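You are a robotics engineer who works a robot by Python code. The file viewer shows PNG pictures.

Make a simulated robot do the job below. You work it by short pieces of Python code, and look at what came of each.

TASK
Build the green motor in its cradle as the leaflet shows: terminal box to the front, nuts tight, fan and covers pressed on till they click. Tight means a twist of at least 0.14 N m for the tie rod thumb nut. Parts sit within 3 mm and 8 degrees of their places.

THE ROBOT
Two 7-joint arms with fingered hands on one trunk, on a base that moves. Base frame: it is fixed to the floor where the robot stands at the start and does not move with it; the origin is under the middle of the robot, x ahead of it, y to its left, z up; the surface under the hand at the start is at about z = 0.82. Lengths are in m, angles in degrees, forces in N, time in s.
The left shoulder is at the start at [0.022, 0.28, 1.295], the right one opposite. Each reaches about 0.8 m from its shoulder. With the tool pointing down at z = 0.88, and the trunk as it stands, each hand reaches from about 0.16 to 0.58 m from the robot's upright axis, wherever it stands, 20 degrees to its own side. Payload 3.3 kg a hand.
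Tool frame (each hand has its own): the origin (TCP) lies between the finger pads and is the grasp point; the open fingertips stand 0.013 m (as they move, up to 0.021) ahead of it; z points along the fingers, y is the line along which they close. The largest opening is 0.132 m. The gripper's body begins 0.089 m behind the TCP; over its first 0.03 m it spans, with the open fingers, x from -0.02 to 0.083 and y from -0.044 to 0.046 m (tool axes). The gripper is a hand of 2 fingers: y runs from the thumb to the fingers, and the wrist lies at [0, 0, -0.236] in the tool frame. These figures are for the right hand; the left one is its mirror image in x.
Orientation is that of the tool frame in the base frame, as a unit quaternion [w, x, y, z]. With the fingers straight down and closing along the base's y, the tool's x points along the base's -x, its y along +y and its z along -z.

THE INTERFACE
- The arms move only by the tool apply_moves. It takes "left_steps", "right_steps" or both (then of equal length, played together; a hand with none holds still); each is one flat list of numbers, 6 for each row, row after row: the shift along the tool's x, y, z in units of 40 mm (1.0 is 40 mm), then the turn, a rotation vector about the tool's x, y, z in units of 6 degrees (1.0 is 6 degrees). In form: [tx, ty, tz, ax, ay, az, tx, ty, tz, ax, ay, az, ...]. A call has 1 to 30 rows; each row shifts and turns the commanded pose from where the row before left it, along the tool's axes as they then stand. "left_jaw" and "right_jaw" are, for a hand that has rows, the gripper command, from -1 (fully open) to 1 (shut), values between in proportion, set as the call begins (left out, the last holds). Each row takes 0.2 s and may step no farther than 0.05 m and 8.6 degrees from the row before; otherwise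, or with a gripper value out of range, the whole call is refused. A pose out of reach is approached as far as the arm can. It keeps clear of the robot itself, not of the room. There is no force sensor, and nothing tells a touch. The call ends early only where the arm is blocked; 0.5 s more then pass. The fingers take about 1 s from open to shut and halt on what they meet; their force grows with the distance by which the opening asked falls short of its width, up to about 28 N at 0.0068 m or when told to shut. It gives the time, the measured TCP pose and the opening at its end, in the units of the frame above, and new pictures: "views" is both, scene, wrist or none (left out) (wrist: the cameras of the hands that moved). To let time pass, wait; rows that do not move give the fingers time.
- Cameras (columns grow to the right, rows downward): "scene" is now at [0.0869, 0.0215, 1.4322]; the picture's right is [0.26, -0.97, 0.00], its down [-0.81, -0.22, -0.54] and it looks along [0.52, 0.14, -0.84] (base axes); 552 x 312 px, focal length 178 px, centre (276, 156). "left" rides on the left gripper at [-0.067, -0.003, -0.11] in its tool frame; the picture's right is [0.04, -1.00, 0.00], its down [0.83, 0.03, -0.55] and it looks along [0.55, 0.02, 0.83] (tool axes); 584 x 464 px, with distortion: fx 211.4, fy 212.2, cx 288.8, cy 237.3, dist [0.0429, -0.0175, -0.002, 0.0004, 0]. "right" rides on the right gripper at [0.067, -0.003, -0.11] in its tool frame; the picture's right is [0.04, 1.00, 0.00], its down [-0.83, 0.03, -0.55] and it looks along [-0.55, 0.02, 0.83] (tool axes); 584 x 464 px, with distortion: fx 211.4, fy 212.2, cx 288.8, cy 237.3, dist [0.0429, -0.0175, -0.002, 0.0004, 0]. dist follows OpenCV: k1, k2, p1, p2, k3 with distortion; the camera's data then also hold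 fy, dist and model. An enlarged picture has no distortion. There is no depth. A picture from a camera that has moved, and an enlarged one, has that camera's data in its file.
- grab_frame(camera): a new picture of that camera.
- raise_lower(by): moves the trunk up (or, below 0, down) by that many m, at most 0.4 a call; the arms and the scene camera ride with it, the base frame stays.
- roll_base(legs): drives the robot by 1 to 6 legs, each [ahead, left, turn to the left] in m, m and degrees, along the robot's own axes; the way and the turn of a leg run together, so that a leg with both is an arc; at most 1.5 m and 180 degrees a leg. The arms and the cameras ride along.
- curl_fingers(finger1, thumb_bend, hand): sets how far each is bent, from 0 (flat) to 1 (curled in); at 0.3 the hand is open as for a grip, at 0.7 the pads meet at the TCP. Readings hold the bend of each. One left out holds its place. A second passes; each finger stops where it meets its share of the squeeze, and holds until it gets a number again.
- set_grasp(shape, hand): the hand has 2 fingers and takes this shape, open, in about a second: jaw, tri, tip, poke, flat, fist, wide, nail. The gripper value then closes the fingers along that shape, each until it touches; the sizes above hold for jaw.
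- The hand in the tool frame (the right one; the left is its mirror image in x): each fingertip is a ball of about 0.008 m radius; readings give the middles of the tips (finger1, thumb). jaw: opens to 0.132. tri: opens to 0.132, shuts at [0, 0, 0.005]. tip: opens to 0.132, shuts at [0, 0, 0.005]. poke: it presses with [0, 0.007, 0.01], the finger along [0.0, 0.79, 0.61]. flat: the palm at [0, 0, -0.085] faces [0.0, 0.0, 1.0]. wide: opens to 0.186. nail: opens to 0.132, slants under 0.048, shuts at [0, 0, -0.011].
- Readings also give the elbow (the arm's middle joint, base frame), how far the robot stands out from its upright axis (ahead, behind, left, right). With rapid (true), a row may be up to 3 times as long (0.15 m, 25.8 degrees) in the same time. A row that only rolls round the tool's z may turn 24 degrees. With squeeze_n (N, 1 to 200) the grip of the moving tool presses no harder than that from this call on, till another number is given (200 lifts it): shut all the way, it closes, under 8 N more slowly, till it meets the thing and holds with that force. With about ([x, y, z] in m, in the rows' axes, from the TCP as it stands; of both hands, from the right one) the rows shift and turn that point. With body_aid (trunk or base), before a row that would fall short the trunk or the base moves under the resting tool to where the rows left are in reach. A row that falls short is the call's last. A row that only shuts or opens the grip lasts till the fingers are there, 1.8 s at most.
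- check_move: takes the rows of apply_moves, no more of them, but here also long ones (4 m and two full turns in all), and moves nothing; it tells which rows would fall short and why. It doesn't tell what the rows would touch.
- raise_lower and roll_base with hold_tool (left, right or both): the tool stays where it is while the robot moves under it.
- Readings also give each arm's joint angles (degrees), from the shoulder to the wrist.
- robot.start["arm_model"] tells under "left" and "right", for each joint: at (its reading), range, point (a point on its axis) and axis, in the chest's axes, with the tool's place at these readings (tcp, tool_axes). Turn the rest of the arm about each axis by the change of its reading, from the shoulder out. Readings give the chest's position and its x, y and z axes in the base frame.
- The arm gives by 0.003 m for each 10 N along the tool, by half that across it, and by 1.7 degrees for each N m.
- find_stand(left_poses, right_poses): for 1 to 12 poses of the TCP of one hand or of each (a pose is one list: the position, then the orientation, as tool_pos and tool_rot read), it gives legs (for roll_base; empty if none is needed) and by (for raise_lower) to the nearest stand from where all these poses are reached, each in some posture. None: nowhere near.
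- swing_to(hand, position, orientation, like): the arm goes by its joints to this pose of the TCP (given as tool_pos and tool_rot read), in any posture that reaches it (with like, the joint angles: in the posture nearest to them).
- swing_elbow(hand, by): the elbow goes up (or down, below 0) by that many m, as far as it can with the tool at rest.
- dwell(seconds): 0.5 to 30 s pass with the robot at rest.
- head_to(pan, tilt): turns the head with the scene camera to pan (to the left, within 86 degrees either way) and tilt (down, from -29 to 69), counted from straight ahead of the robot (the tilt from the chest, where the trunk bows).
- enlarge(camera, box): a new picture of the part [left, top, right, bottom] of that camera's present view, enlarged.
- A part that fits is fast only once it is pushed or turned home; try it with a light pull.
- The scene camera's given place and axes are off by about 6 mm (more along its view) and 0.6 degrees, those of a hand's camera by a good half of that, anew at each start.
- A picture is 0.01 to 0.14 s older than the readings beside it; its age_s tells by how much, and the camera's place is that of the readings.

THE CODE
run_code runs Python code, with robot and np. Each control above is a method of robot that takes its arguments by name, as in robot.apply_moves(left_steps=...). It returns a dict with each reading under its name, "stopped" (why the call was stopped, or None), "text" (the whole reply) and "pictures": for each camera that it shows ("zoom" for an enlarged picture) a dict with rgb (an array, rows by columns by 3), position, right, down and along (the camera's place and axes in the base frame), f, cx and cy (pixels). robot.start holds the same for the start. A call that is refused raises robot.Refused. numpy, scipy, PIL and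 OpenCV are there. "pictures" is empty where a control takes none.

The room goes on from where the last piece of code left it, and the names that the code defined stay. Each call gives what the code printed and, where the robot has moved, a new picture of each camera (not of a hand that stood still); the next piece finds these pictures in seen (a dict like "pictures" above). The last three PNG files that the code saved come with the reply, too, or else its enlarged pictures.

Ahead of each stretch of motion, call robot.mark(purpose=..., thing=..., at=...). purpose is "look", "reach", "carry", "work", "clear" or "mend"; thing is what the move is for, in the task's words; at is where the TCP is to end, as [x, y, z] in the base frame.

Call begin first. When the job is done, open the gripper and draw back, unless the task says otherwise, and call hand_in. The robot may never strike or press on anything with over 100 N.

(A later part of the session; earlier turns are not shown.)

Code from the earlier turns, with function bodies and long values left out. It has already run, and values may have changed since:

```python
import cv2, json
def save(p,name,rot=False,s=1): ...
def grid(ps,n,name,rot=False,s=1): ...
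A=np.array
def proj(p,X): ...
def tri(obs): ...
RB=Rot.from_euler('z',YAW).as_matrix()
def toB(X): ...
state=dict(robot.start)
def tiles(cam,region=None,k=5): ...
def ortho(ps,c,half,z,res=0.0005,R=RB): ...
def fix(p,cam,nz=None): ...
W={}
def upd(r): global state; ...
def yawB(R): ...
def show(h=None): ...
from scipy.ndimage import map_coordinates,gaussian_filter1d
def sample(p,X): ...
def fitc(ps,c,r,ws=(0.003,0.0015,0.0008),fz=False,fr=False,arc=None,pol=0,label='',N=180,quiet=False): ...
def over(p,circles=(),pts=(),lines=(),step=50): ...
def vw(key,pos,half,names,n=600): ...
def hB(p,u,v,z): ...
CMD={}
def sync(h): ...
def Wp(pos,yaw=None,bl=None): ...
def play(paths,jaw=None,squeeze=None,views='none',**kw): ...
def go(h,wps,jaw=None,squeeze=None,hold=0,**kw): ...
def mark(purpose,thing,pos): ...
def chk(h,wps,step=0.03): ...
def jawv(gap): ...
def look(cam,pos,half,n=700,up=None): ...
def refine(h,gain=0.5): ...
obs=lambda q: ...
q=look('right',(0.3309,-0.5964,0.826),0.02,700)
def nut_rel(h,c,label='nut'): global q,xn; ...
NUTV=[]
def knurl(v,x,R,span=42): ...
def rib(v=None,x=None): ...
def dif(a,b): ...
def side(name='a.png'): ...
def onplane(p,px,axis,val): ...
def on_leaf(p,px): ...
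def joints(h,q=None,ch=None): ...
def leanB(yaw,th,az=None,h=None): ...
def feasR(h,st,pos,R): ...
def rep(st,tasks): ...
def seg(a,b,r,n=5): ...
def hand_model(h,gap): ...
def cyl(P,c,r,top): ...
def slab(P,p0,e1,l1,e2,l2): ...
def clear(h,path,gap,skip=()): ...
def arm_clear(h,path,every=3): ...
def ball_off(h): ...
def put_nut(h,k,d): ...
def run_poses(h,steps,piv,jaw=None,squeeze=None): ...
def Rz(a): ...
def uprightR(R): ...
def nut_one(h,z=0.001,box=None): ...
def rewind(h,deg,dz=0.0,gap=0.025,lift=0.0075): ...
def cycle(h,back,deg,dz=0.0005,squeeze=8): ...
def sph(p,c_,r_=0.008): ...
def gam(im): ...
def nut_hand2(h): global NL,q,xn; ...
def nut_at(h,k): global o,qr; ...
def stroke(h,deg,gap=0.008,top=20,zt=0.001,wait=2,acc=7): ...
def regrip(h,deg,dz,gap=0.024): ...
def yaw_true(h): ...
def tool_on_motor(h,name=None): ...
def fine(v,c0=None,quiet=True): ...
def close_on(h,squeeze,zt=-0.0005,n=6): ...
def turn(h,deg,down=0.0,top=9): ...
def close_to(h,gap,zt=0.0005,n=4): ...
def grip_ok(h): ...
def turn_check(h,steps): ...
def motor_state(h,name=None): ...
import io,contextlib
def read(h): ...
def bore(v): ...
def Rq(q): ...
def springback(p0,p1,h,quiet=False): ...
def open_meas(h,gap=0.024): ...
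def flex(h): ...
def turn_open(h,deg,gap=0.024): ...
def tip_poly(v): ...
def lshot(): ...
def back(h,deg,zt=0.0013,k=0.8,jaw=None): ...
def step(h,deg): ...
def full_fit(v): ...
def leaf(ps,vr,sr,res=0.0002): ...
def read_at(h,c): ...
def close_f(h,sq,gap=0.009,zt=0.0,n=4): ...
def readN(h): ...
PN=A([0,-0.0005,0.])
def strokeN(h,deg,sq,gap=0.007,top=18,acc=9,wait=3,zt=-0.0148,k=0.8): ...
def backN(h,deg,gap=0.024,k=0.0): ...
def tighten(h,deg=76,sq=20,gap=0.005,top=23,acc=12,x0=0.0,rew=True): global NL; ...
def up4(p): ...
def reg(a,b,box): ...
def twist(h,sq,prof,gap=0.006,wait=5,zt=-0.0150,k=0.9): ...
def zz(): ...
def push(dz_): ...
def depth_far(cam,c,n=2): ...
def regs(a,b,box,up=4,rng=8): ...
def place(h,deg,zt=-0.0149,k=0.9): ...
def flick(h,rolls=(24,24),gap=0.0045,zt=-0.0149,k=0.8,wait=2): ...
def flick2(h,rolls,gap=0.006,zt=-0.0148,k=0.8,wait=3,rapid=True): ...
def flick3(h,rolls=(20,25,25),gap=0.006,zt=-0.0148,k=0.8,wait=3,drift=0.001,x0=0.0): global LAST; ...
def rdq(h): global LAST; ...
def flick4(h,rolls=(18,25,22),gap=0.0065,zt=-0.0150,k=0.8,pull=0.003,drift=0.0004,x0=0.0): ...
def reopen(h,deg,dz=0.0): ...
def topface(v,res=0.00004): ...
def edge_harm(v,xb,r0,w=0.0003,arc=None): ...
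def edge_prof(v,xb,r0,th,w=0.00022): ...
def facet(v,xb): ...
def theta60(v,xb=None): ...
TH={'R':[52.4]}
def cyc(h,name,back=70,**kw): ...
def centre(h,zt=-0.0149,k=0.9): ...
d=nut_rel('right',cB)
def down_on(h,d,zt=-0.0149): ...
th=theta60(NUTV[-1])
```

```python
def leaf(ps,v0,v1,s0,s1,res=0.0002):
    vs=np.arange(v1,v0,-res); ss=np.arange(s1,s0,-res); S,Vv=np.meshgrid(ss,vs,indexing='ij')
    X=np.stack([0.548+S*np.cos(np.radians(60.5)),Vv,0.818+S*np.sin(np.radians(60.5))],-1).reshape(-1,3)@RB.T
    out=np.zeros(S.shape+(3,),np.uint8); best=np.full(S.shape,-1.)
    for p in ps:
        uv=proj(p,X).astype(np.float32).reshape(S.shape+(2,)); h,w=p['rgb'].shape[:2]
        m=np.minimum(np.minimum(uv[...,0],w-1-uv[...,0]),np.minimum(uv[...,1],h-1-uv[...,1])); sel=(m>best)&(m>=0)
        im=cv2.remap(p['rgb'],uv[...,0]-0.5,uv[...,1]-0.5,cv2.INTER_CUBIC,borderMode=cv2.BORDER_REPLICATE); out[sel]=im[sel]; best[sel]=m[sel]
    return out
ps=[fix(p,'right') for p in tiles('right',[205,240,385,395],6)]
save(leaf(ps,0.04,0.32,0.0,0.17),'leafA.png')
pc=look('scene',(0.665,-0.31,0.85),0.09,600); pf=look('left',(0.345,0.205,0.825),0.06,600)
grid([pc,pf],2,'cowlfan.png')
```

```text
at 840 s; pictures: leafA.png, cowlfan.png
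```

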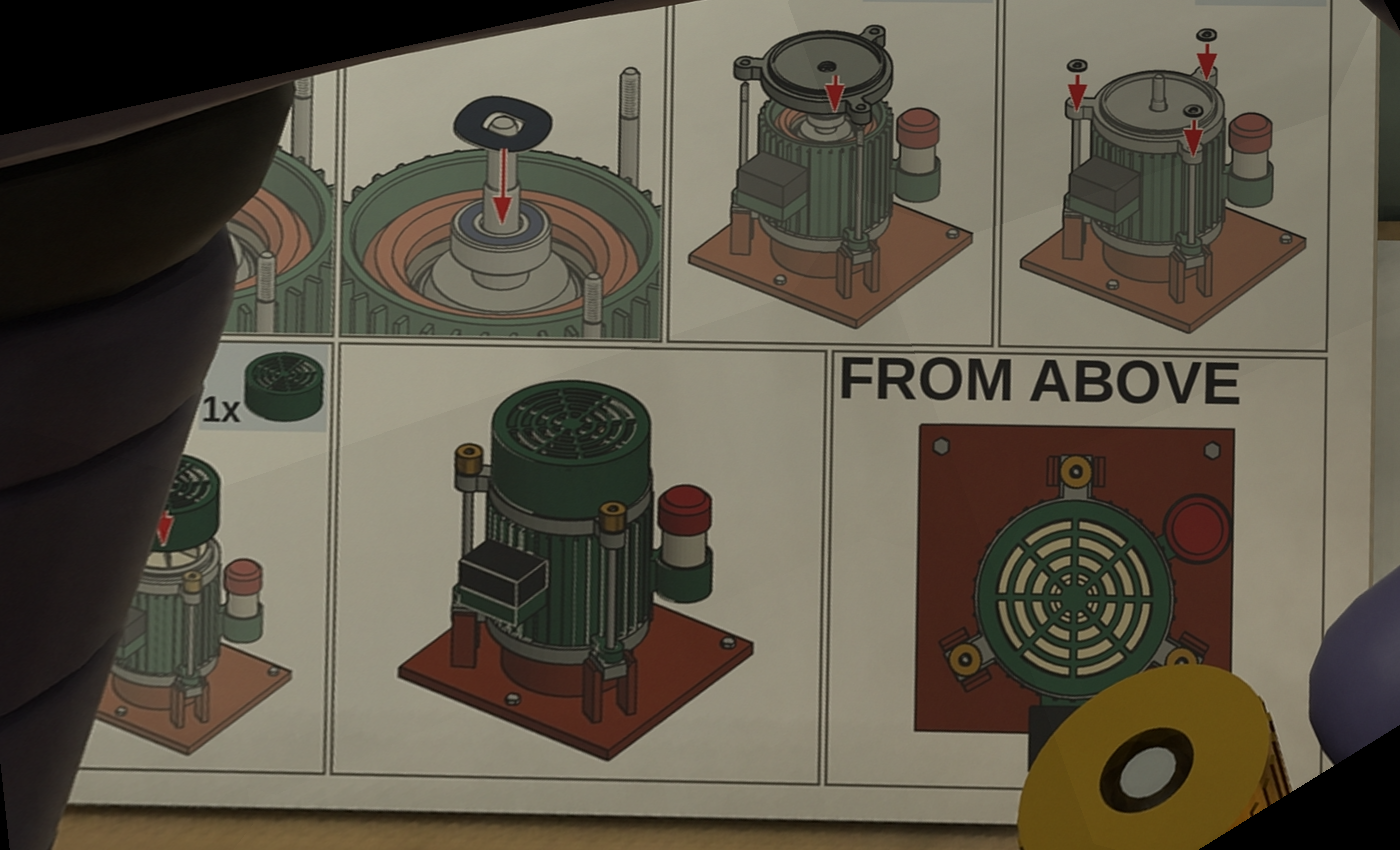

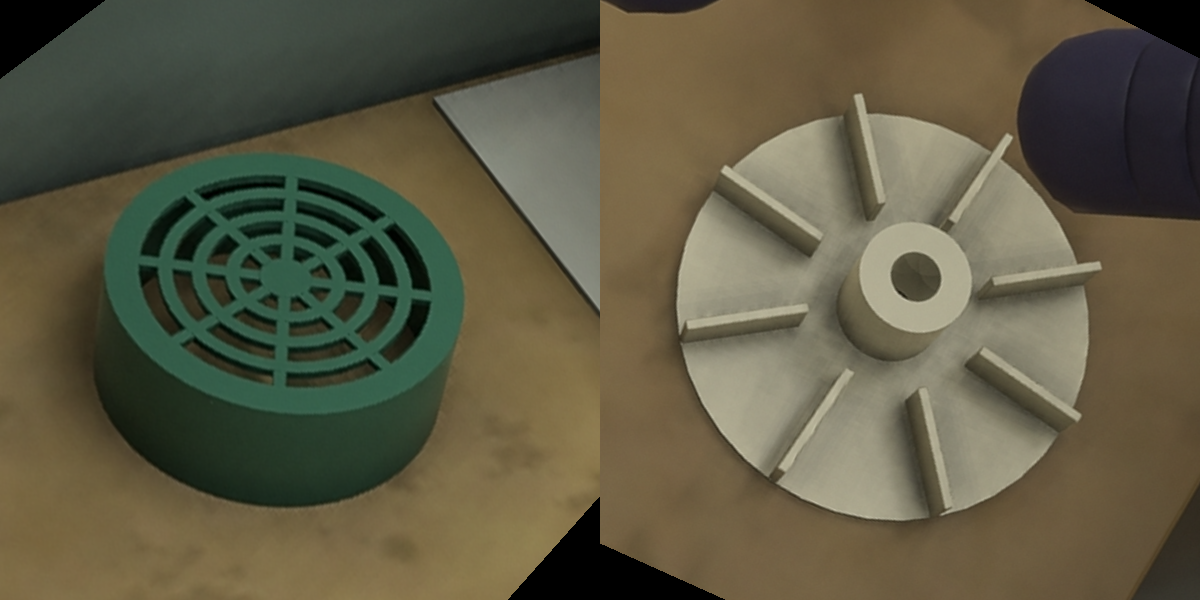

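```python
names=['x1_right','g1_left','g2_left','m0_right','k0_right','e2_right','r58','r59']
vw('cowl',(0.665,-0.31,0.85),0.085,names,480); grid(W['cowl'],4,'cowl.png')
namesF=['x0_left','x3_left','x4_left','w0_left','l60','l61','l63','l64']
vw('fan',(0.345,0.205,0.825),0.06,namesF,480); grid(W['fan'],4,'fan.png')
```

```text
at 840 s; pictures: cowl.png, fan.png
```

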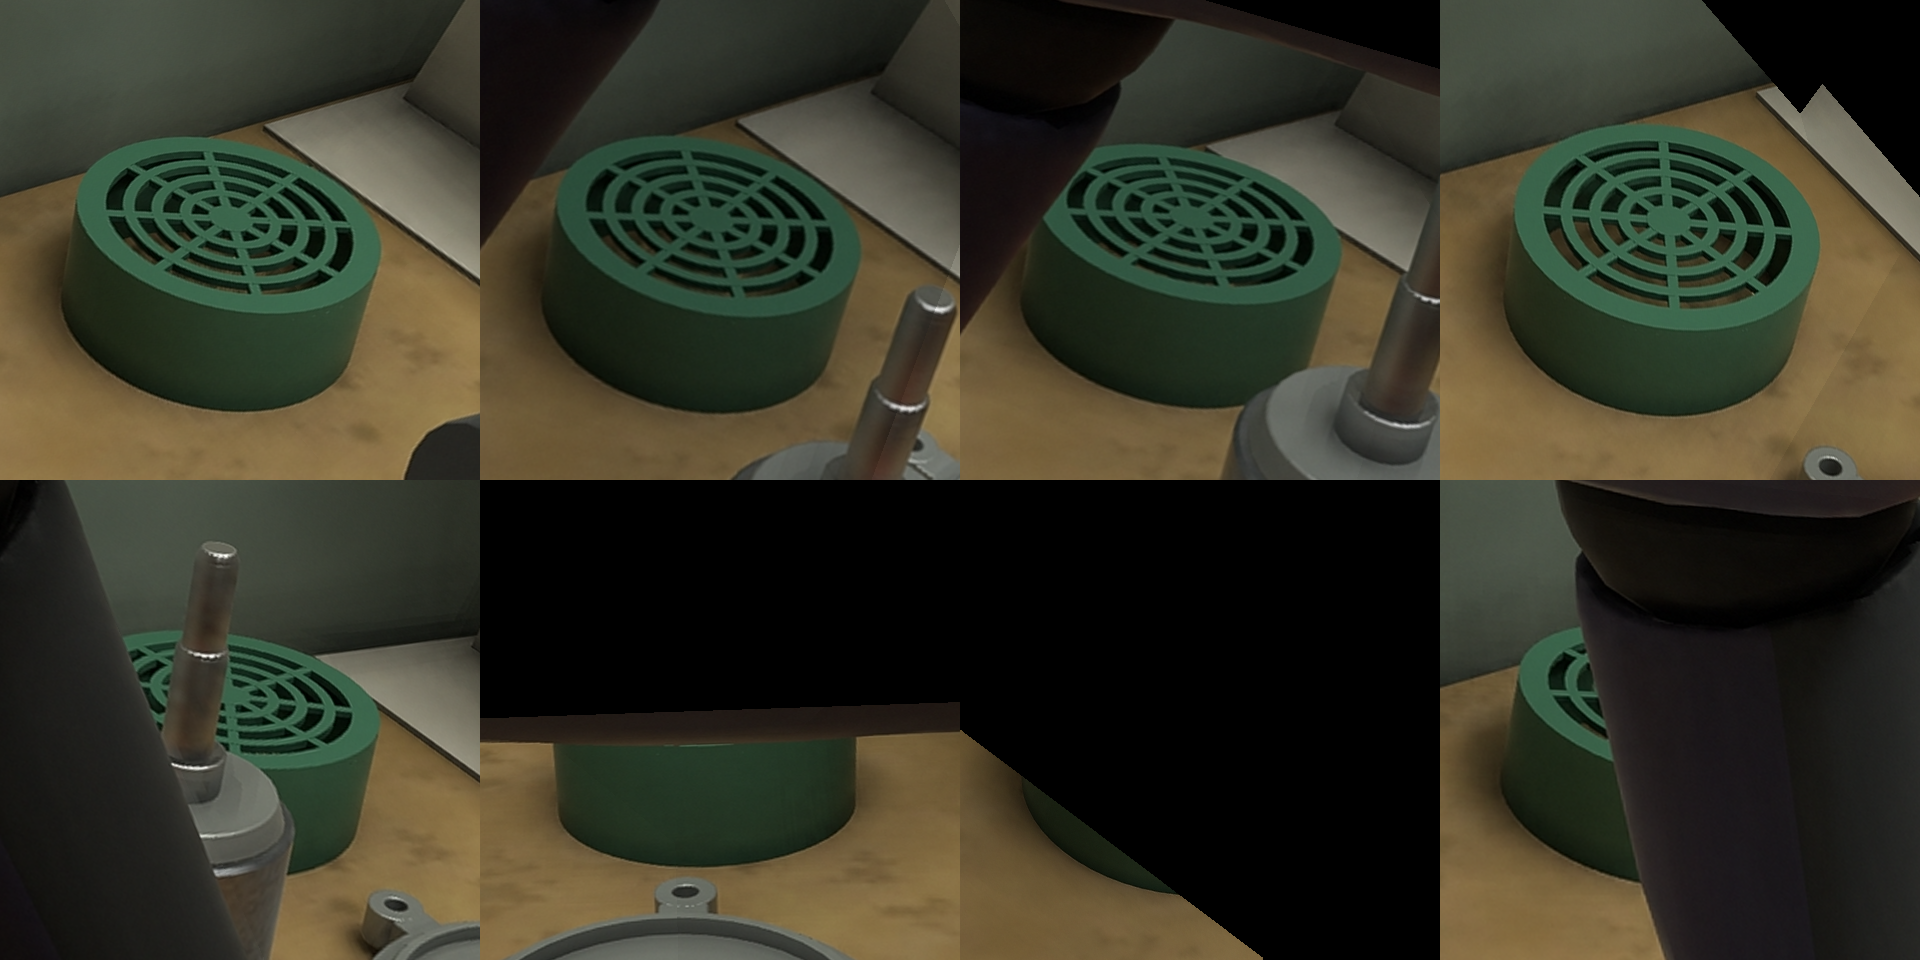

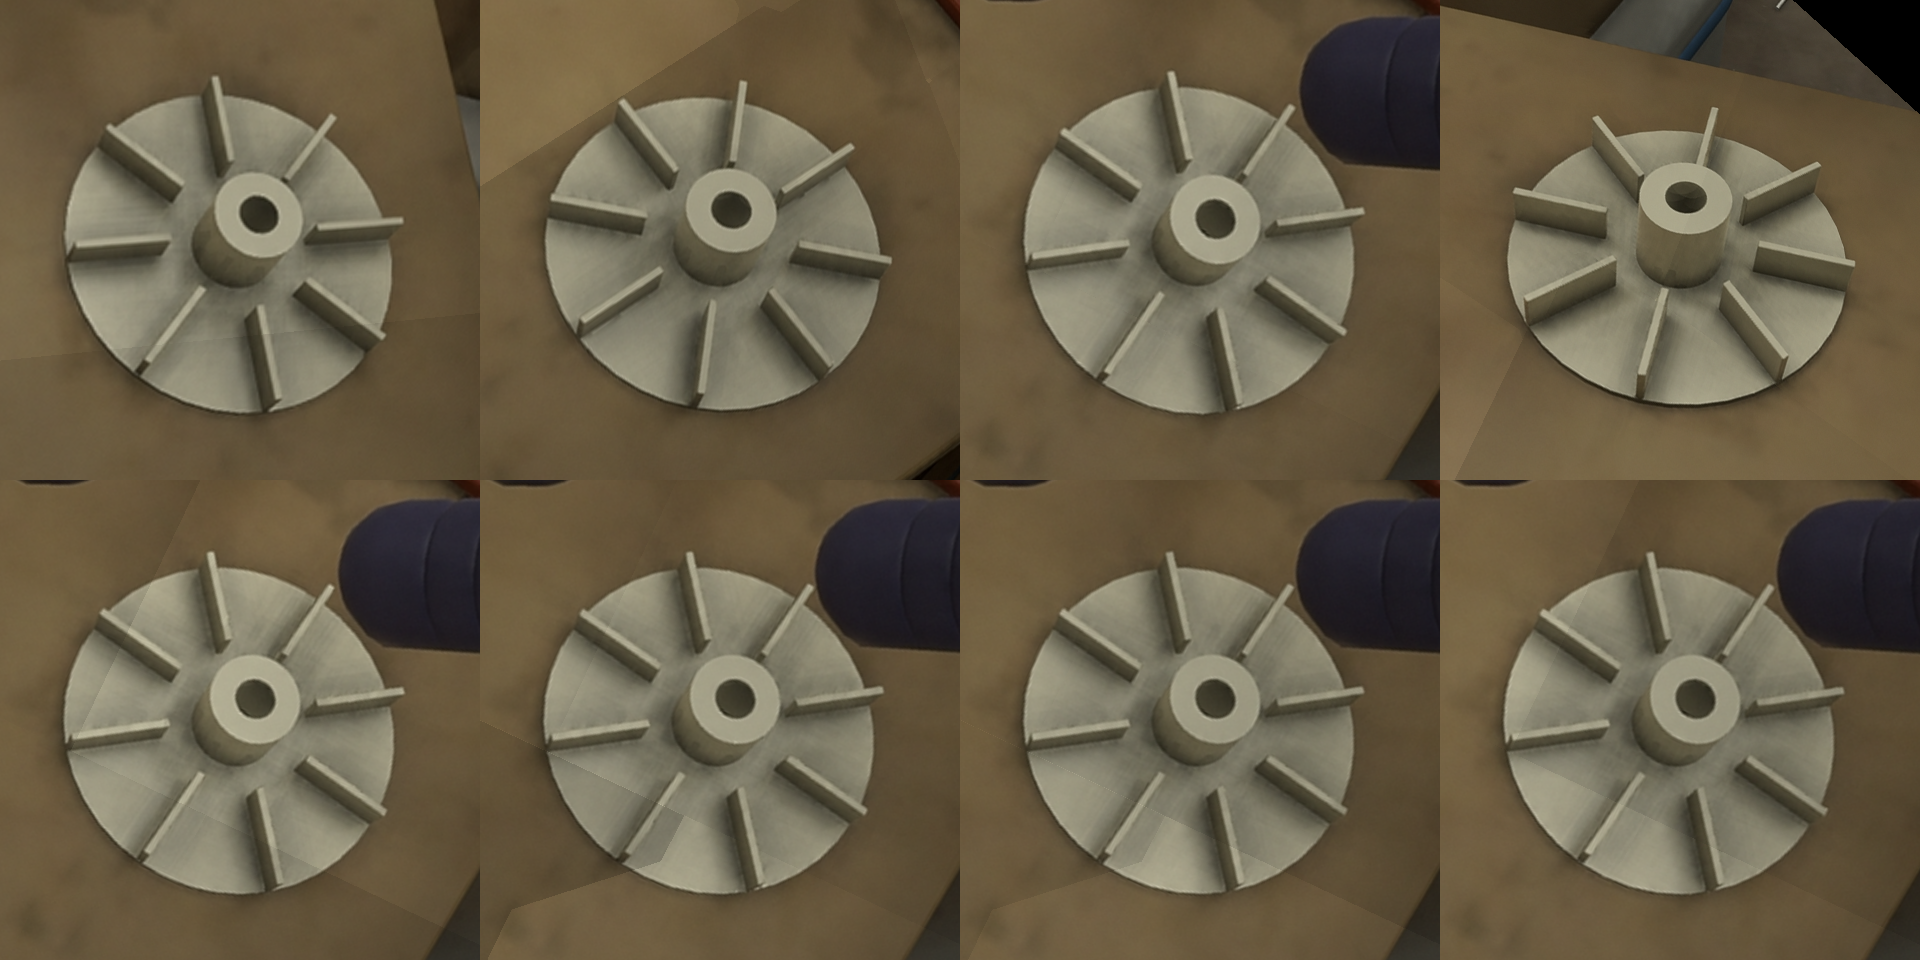

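```python
Wc=W['cowl']; Wf=W['fan']
ct,_=tri([(Wc[0],229,217),(Wc[1],706-480,218),(Wc[3],1666-1440,217),(pc,287,277)]); ct=toB(ct); print(ct,_)
xc=fitc([Wc[0],Wc[1],Wc[3],pc],ct,0.054,fz=True,fr=True,label='cowl top')
for k_,p in zip((0,1,3,'s'),[Wc[0],Wc[1],Wc[3],pc]):
    o=toB(p['position']); az=np.degrees(np.arctan2(o[1]-xc[1],o[0]-xc[0]))
    fitc([p],A([xc[0],xc[1],0.818]),xc[3],arc=(az-70,az+70),label='bottom %s'%k_)
fh,_=tri([(Wf[0],258,214),(Wf[1],731-480,209),(Wf[2],1215-960,218),(Wf[3],1686-1440,197)]); fh=toB(fh); print(fh,_)
xf=fitc(Wf[:4],fh,0.0105,ws=(0.001,0.0005),fz=True,fr=True,label='hub top')
xb_=fitc(Wf[:4],fh,0.0048,ws=(0.001,0.0005),fz=True,fr=True,label='bore')
xd=fitc(Wf[:4],A([xf[0],xf[1],0.820]),0.042,ws=(0.002,0.001,0.0005),fz=True,fr=True,label='disc')
grid([over(Wc[0],[xc]),over(Wc[3],[xc]),over(Wf[0],[xf,xb_,xd]),over(Wf[3],[xf,xb_,xd])],4,'fit.png')
```

```text
[ 0.6696 -0.3061  0.8578] [0.0005 0.0006 0.0006 0.0009]
cowl top c [ 0.6684 -0.3061  0.8578] dia 0.1080 med 0.28 inl 0.53 n 607
numpy/_core/fromnumeric.py:3860: RuntimeWarning: Mean of empty slice.
  return _methods._mean(a, axis=axis, dtype=dtype,
numpy/_core/_methods.py:144: RuntimeWarning: invalid value encountered in scalar divide
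  ret = ret.dtype.type(ret / rcount)
bottom 0 c [0.368  0.0301 1.1431] dia 0.0000 med nan inl nan n 0
bottom 1 c [0.4022 0.0098 1.1275] dia 0.0000 med nan inl nan n 0
bottom 3 c [ 0.3263 -0.0205  1.2361] dia 0.0000 med nan inl nan n 0
bottom s c [0.192  0.0249 1.437 ] dia 0.0000 med nan inl nan n 0
[0.3456 0.2051 0.8424] [0.0001 0.0001 0.0001 0.0001]
hub top c [0.3457 0.2047 0.8424] dia 0.0210 med 0.26 inl 0.52 n 539
bore c [0.3454 0.2052 0.8424] dia 0.0096 med 0.07 inl 0.97 n 720
disc c [0.3461 0.2059 0.82  ] dia 0.0840 med 0.17 inl 0.67 n 314
at 840 s; pictures: fit.png
```

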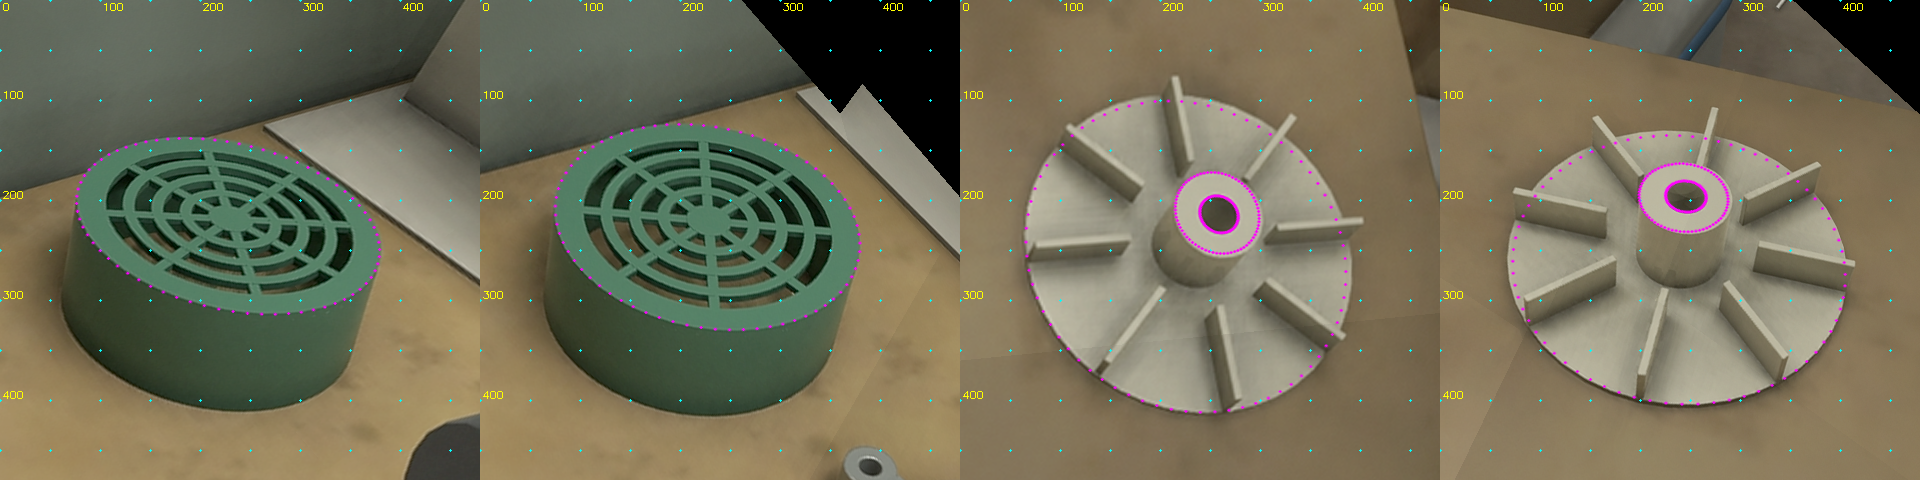

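```python
xc=fitc([Wc[0],Wc[1],Wc[3],pc],ct,0.054,label='cowl top')
for k_,p in zip((0,1,3,'s'),[Wc[0],Wc[1],Wc[3],pc]):
    o=toB(p['position']); az=np.degrees(np.arctan2(o[1]-xc[1],o[0]-xc[0]))
    fitc([p],A([xc[0],xc[1],0.813]),xc[3],arc=(az-70,az+70),fr=True,fz=True,label='bottom %s'%k_)
xf=fitc(Wf[:4],fh,0.0108,ws=(0.001,0.0005),label='hub top')
xb_=fitc(Wf[:4],fh,0.0048,ws=(0.001,0.0005),label='bore')
xd=fitc(Wf[:4],A([xf[0],xf[1],0.820]),0.0428,ws=(0.002,0.001,0.0005),label='disc')
grid([ortho(Wc[3],xc[:2],0.06,xc[2],0.0002),ortho(pc,xc[:2],0.06,xc[2],0.0002),ortho(Wf[2],xf[:2],0.06,0.830,0.0002)],3,'fit.png')
def spokes(p,c,r0=0.016,r1=0.042):
    th=np.radians(np.arange(0,360,0.5)); rr=np.linspace(r0,r1,40)
    P=A(c[:3])+rr[None,:,None]*np.stack([np.cos(th),np.sin(th),0*th],1)[:,None,:]
    col,ok=sample(p,P@RB.T); g=(col[...,1]-col[...,0]); m=np.percentile(g,15,axis=1); z=(m*np.exp(8j*th)).sum()+0
    f=m.reshape(8,90).mean(0); k=np.argmax(gaussian_filter1d(f,3,mode='wrap'))*0.5
    return np.degrees(np.angle(z))/8%45,k
print([spokes(p,xc) for p in (Wc[0],Wc[1],Wc[3],pc)])
```

```text
cowl top c [ 0.6666 -0.3044  0.8599] dia 0.1078 med 0.08 inl 0.94 n 684
bottom 0 c [ 0.6706 -0.3091  0.813 ] dia 0.1078 med 0.09 inl 0.81 n 180
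bottom 1 c [ 0.6704 -0.309   0.813 ] dia 0.1078 med 0.10 inl 0.78 n 180
bottom 3 c [ 0.6702 -0.3074  0.813 ] dia 0.1078 med 0.08 inl 0.86 n 180
bottom s c [ 0.6704 -0.3071  0.813 ] dia 0.1078 med 0.07 inl 0.98 n 180
hub top c [0.3454 0.2051 0.8421] dia 0.0221 med 0.06 inl 1.00 n 715
bore c [0.3454 0.2051 0.8422] dia 0.0096 med 0.08 inl 1.00 n 720
disc c [0.3454 0.2051 0.8202] dia 0.0859 med 0.07 inl 1.00 n 633
[(np.float64(15.654959280923933), np.float64(15.5)), (np.float64(15.328796083973591), np.float64(15.5)), (np.float64(15.12084942410108), np.float64(15.5)), (np.float64(15.488196395098093), np.float64(15.5))]
at 840 s; pictures: fit.png
```

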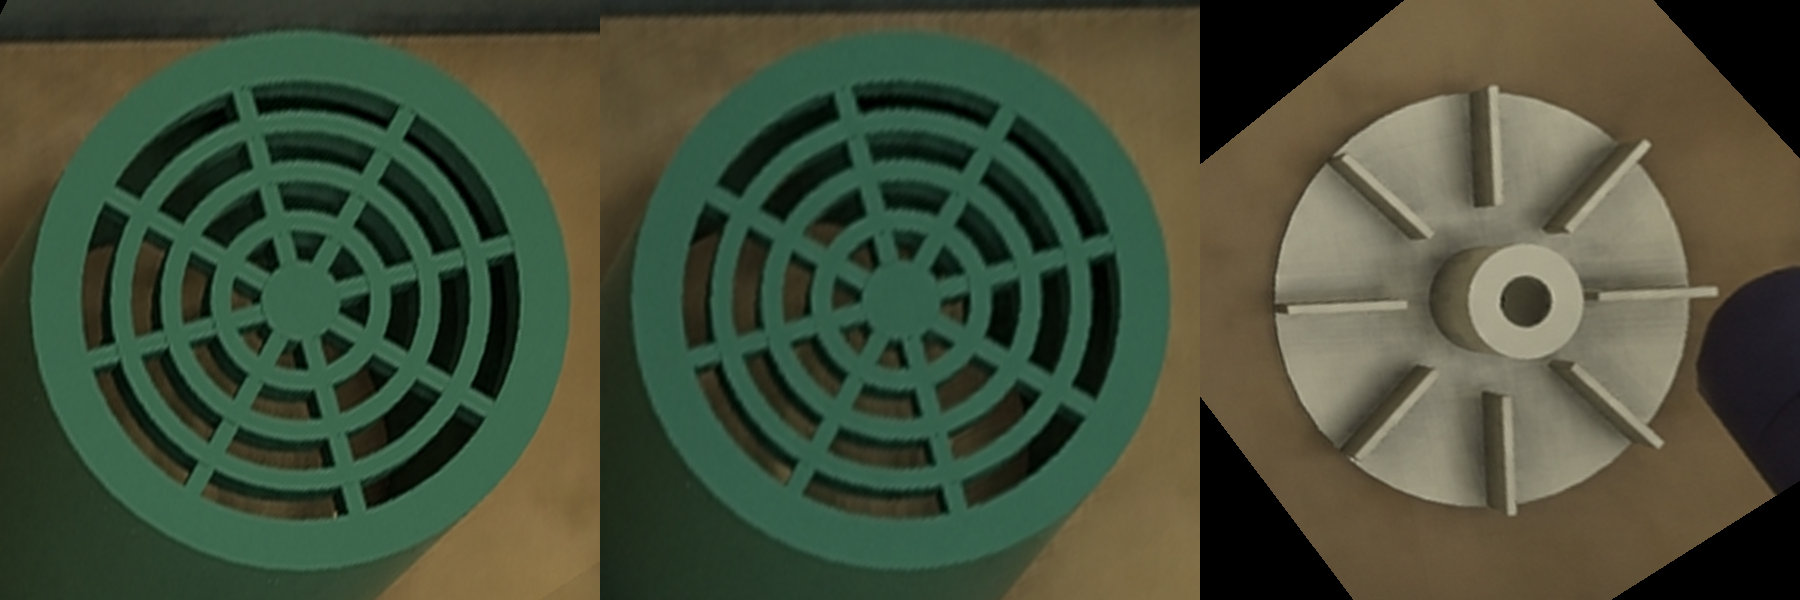

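```python
COWL=A([0.6666,-0.3044,0.860]); FAN=A([0.3454,0.2051,0.8422])
refine('right',1.0); X,R=CMD['right']; p0=toB(X); print(p0,yawB(R))
for yw in (16,30,40,50,61,75,90):
    print(yw,end=' '); chk('right',[Wp((p0[0],p0[1],1.015),yawB(R),0.015),Wp((0.60,-0.22,1.0),yw),Wp((COWL[0],COWL[1],0.90),yw,0.02),Wp((COWL[0],COWL[1],0.854),yw)])
ps_=look('scene',(0.70,-0.42,0.88),0.2,700); 
print(hB(pc,434,100,0.82))
save(ps_,'a.png')
```

```text
[0.4596 0.0193 0.9711] 35.28813725639632
16 18 rows: every row is in reach
30 18 rows: every row is in reach
40 18 rows: every row is in reach
50 18 rows: every row is in reach
61 18 rows: every row is in reach
75 18 rows: every row is in reach
90 18 rows: every row is in reach
[ 0.7581 -0.4149  0.82  ]
at 840 s; pictures: scene, a.png
```

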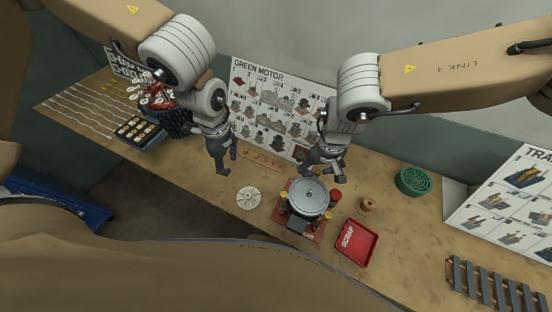

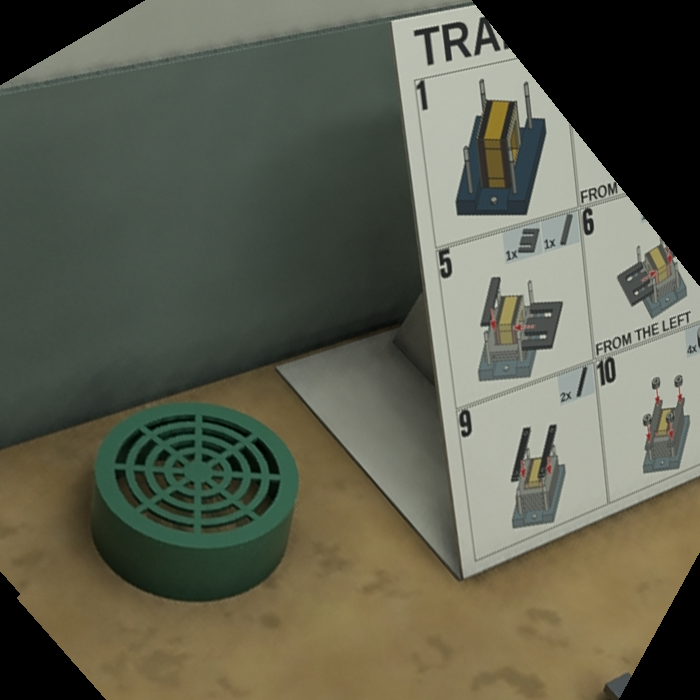

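```python
print(state['right_elbow'] if 'right_elbow' in state else [k for k in state if 'elbow' in k], toB(A(state['right_elbow'])))
pw=look('scene',(0.4596,0.0193,1.17),0.2,800); 
th=np.linspace(0,2*np.pi,60)
save(over(pw,[A([0.4596,0.0193,0.971+0.236,0.06]),A([0.4596,0.0193,0.971+0.236,0.097]),A([0.4596,0.0193,0.971+0.13,0.05])],pts=[(0.4596,0.0193,0.971+0.236)]),'a.png')
```

```text
[0.4718, -0.049, 1.372] [ 0.4433 -0.1687  1.372 ]
at 840 s; pictures: a.png
```

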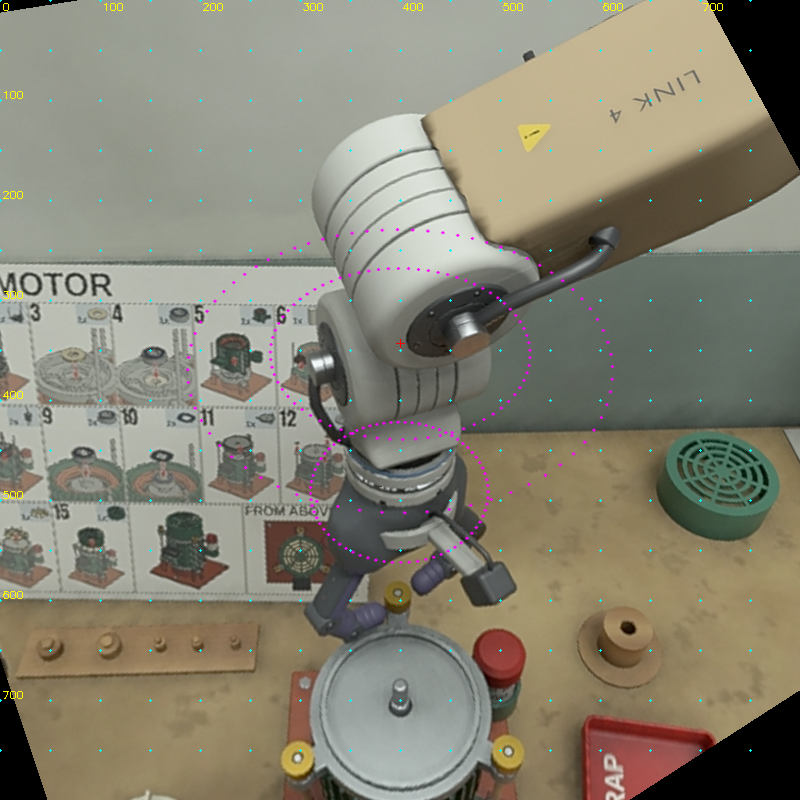

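```python
mark('clear','thumb nut',(COWL[0],COWL[1],0.905))
go('right',[Wp((p0[0],p0[1],1.02),yawB(R),0.02),Wp((0.62,-0.24,0.99),31,0.06),Wp((COWL[0],COWL[1],0.905),31)],vmax=0.045)
refine('right',1.0)
cL=A([0.3535,0.0773,0.986])
mark('reach','thumb nut',(cL[0],cL[1],0.971))
upd(robot.set_grasp(shape='nail',hand='left')); sync('left'); refine('left',1.0)
chk('left',[Wp((0.356,0.12,1.012),150,0.03),Wp((cL[0],cL[1],1.008),156,0.012),Wp((cL[0],cL[1],0.991),156)])
show('left')
```

```text
right err mm [-2.36 -1.27  0.1 ] deg [ 0.21  0.15 -0.36]
right B [ 0.6642 -0.3057  0.9051] yaw 30.64 lean [-0.14  0.21] gap 0.0226 q [  92.   29. -127.   52.  -61.   22.    9.] tips [ 0.0003  0.0195 -0.011  -0.0008 -0.0215 -0.0121] t 844.1
10 rows: every row is in reach
left B [0.3633 0.2502 1.0002] yaw 105.00 lean [0.16 0.  ] gap 0.1307 q [ 118.   25. -123.  129.  -59.    7.   12.] tips [ 0.0007  0.0722  0.0056 -0.0002 -0.0737  0.0066] t 845.0
at 845 s; pictures: scene, right, left
```

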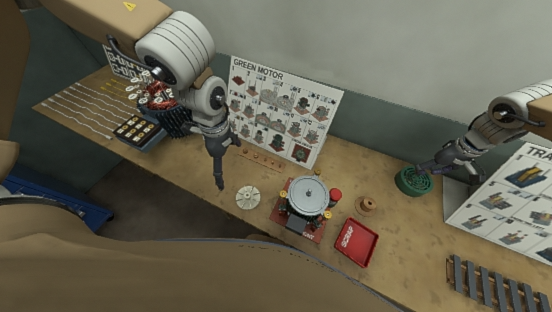

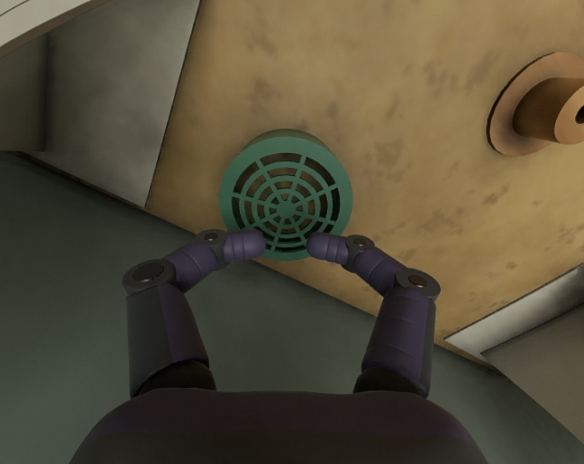

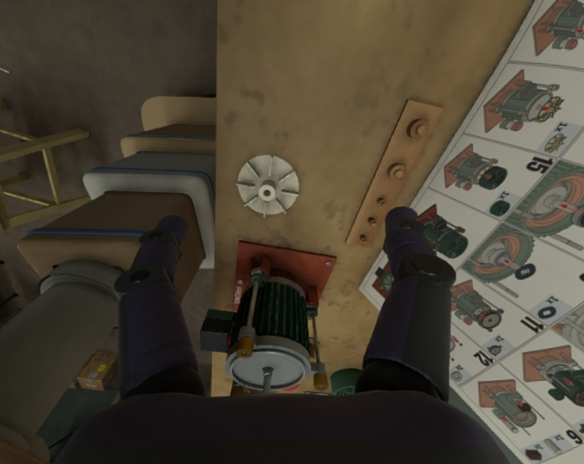

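```python
ps=[fix(p,'left') for p in tiles('left',[405,60,545,265],6)]
save(leaf(ps,0.24,0.46,0.0,0.11),'leafB.png')
go('left',[Wp((0.356,0.12,1.014),150,0.03),Wp((cL[0],cL[1],1.010),156,0.012),Wp((cL[0],cL[1],0.992),156)],jaw=jawv(0.0235),squeeze=200,vmax=0.03)
refine('left',1.0)
d=nut_rel('left',cL); save(q,'a.png')
```

```text
left err mm [-1.18  1.15  0.1 ] deg [0.   0.   0.15]
left B [0.3523 0.0784 0.9921] yaw 156.15 lean [0. 0.] gap 0.0228 q [ 110.   -7. -109.  114.  -63.    9.   85.] tips [ 0.0005  0.0197 -0.0109  0.0002 -0.0203 -0.0116] t 848.1
nut c [0.3535 0.0784 0.9865] lean,yaw [ 0. -0.  0.] med 0.01 inl 0.99 n 236
   nut top - TCP [ 0.0015  0.001  -0.0055] tool [ 0.0009 -0.0015  0.0055] tips [[0.0005, 0.0197, -0.0109], [0.0002, -0.0203, -0.0116]]
at 848 s; pictures: scene, left, leafB.png, a.png
```

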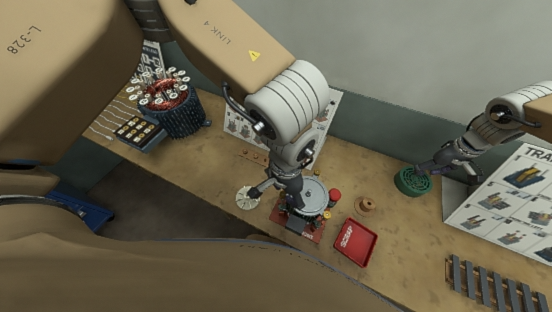

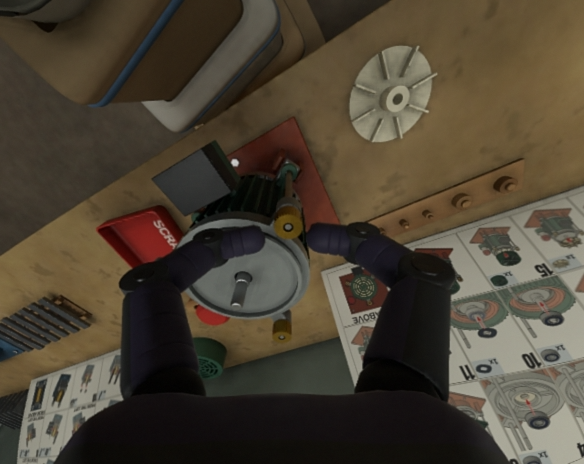

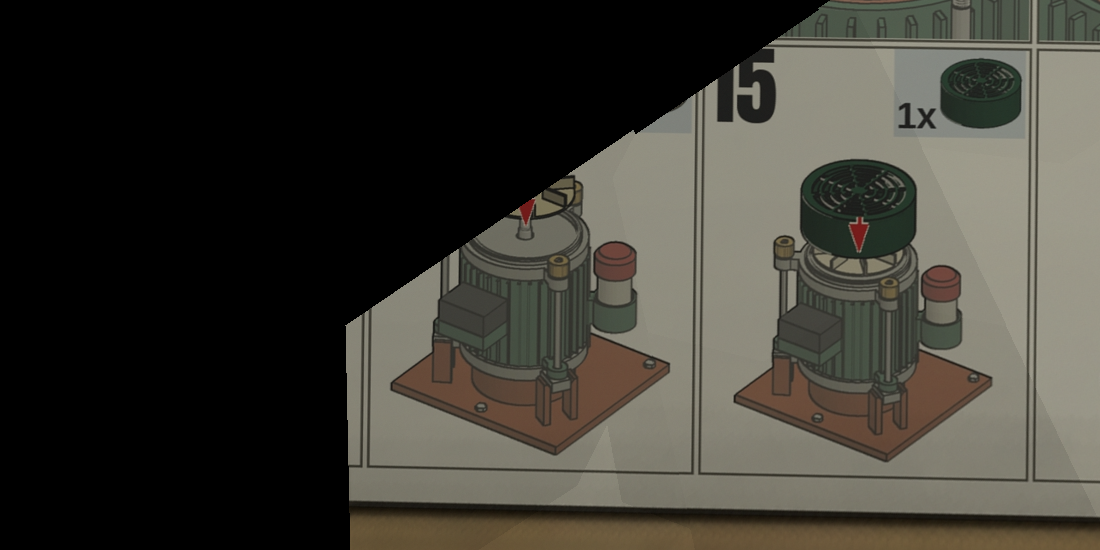

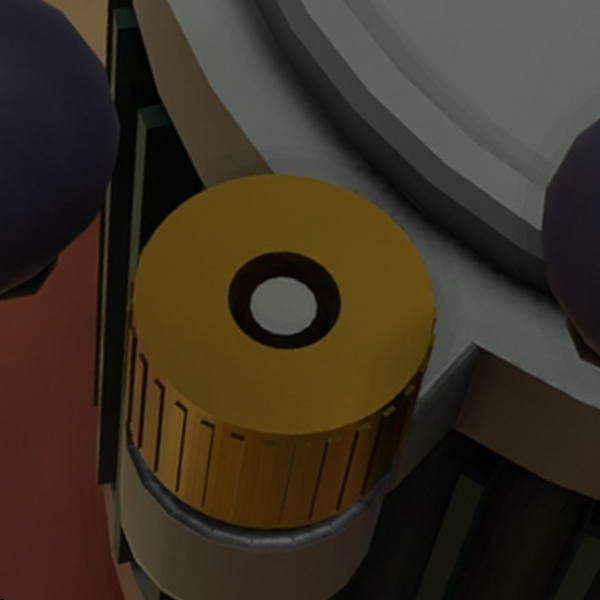

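```python
down_on('left',d)
LAST=None; rdq('left'); th=theta60(NUTV[-1]); TH['L']=[th[0]]; print(np.round(th,2))
```

```text
left err mm [ 0.74  0.64 -1.05] deg [ 0.01 -0.02  0.01]
left B [0.3541 0.0791 0.9706] yaw 156.15 lean [0. 0.] gap 0.023 q [ 107.   -8. -112.  113.  -62.    6.   84.] tips [ 0.0005  0.0197 -0.0109  0.0002 -0.0203 -0.0116] t 849.2
   in tool [ -0.4   0.1 -15.3] depth 0.699  sink -3.0  below top 4.0  ribs tool 5.4 bench 0.9  read 23.0
[48.93  0.04  2.65]
at 849 s; pictures: scene, left, 3557_zoom.png
```

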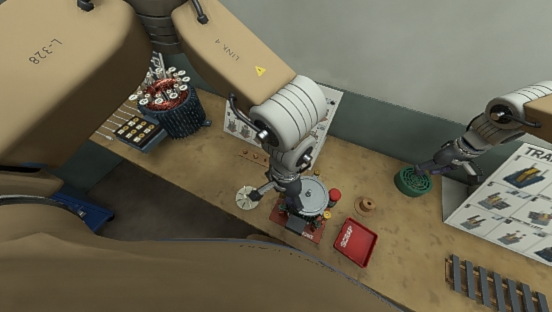

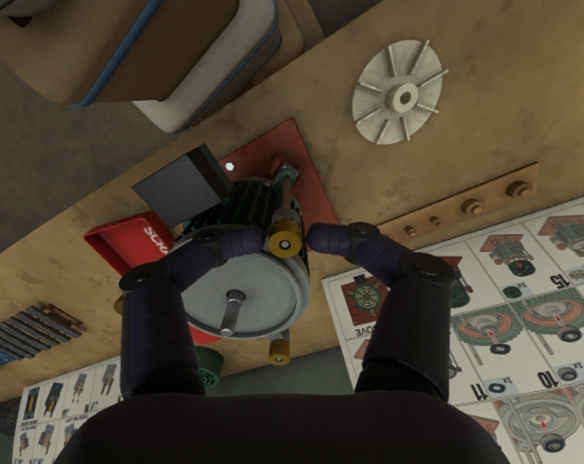

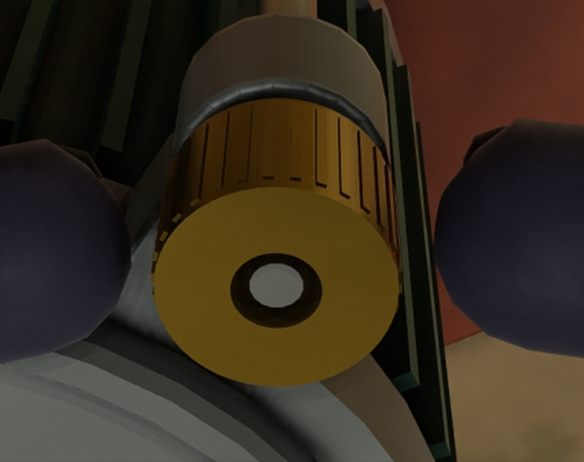

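```python
mark('work','thumb nut',(0.3535,0.0784,0.971))
cyc('left','L',back=70,gap=0.009,drift=0.0,k=0.9)
```

```text
t 851.3 err in tool [-1.8 -4.4 -4.2] yaw err 0.24 sink 7.2 tips z -13.7
   in tool [ -1.1   1.2 -14.2] depth 0.492  sink -3.0  below top 3.0  ribs tool 2.0 bench 8.5  read 22.8
>>> gained 76.4 deg (by depth 74.5)
theta60 [32.53  0.25  2.13] gain mod 60: 16.4
at 853 s; pictures: scene, 3561_zoom.png
```

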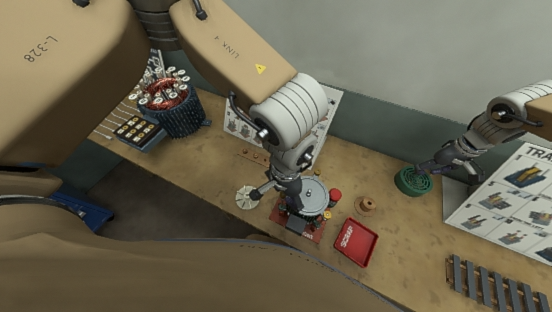

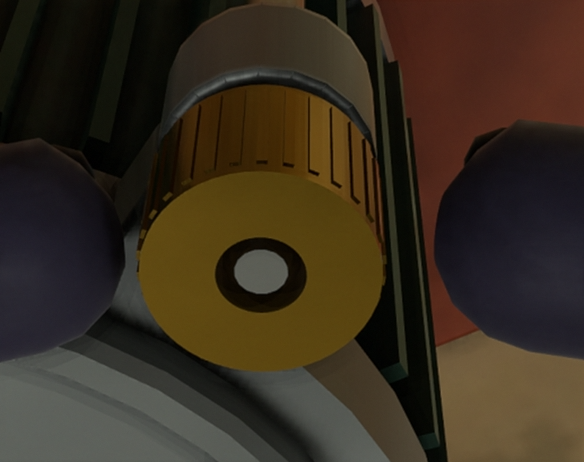

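```python
cyc('left','L',back=45,rolls=(22,23),gap=0.009,drift=0.0,k=0.9,zt=-0.0152)
```

```text
t 855.0 err in tool [-0.6 -8.7 -5.3] yaw err 0.21 sink 11.6 tips z -17.3
   in tool [  1.1   0.3 -15. ] depth 0.460  sink -3.2  below top 4.0  ribs tool 8.2 bench 3.8  read 23.5
>>> gained 16.7 deg (by depth 11.5)
theta60 [15.78  0.01  2.42] gain mod 60: 16.7
at 857 s; pictures: scene, 3565_zoom.png
```

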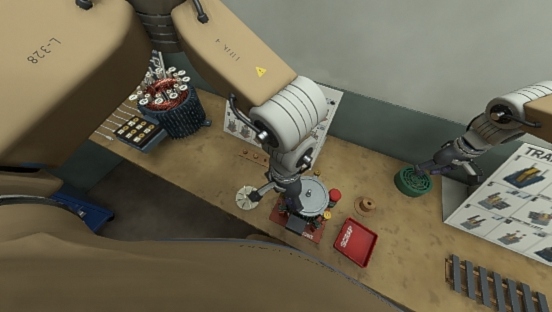

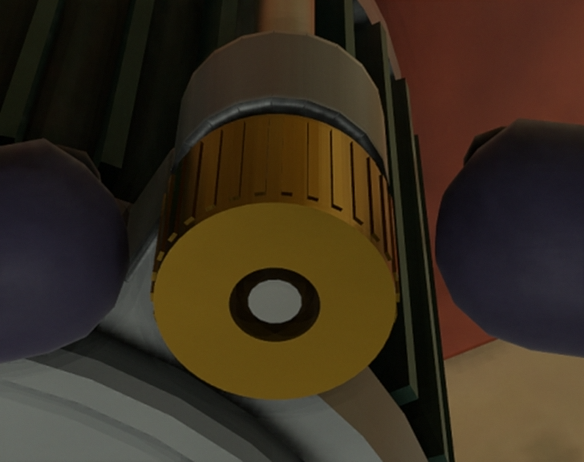

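```python
PN=A([0,-0.0003,0])
centre('left',zt=-0.0153)
cyc('left','L',back=45,rolls=(22,23),gap=0.0075,drift=0.0,k=0.5,zt=-0.0153)
```

```text
left err mm [1.85 2.48 0.49] deg [ 0.24  0.27 -0.11]
left B [0.3539 0.0787 0.9713] yaw 156.04 lean [-0.29  0.22] gap 0.0235 q [ 108.   -8. -112.  112.  -61.    7.   84.] tips [ 0.      0.0206 -0.0114 -0.0003 -0.0197 -0.0105] t 857.2
   in tool [ -0.7   0.2 -14.9] depth 0.468  sink -3.2  below top 4.0  ribs tool 8.5 bench 3.7  read 23.5
   t 859.1 err in tool [-6.3 -4.9 -4.9] yaw err 0.21 sink 12.7 tips z -16.8
   in tool [ -0.8  -0.9 -15.8] depth 0.445  sink -2.7  below top 4.1  ribs tool 9.3 bench 5.4  read 22.8
>>> gained 10.4 deg (by depth 5.4)
theta60 [53.43  0.07  2.62] gain mod 60: 22.4
at 861 s; pictures: scene, 3568_zoom.png, 3571_zoom.png
```

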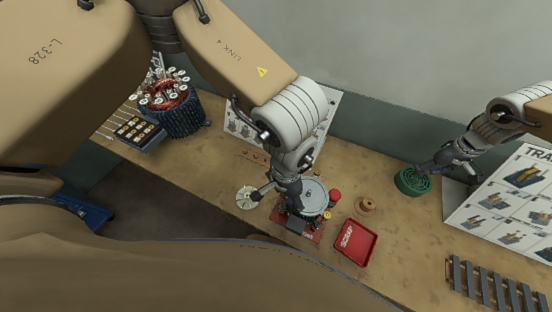

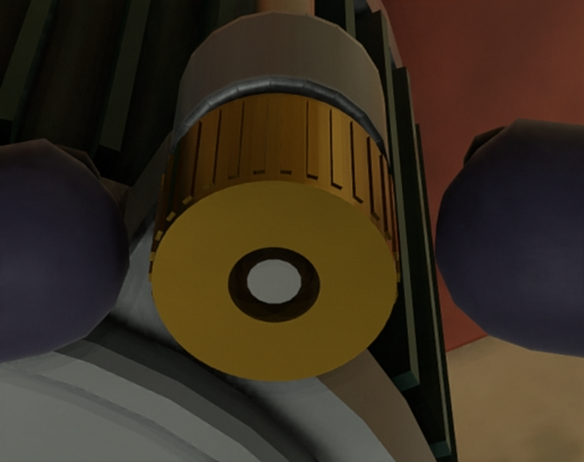

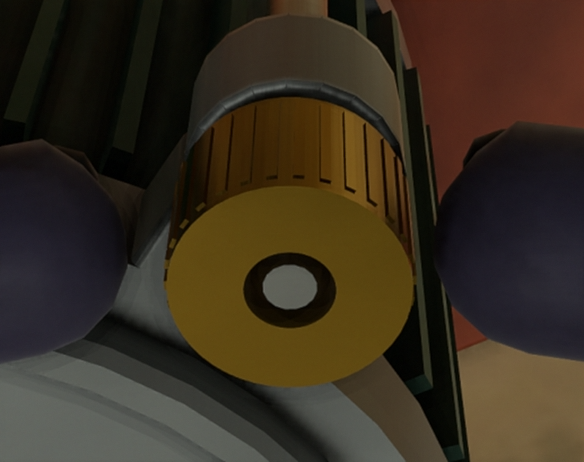

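```python
refine('left',1.0)
def centre2(h,roll=0.0,zt=-0.0149,k=0.9):
    s=(NL-PN)*[k,k,0]+[0,0,(NL[2]-zt)*k]
    X,R=CMD[h]; P=X+R@PN; n=max(1,int(np.ceil(abs(roll)/8)))
    with contextlib.redirect_stdout(io.StringIO()): run_poses(h,[(P+R@s*(i+1)/n,R@Rz(roll*(i+1)/n)) for i in range(n)],PN)
    readN(h)
centre2('left',roll=12,zt=-0.0165)
show('left')
```

```text
in tool [  0.4  -0.3 -16.1] depth 0.448  sink -2.7  below top 4.4  ribs tool 9.5 bench 5.3  read 22.8
left B [0.3524 0.0785 0.9702] yaw 143.78 lean [-0.05  0.15] gap 0.0228 q [ 108.   -8. -113.  113.  -60.    7.   72.] tips [ 0.0004  0.0197 -0.0114 -0.0002 -0.0197 -0.012 ] t 864.1
at 864 s; pictures: scene, left, 3575_zoom.png
```

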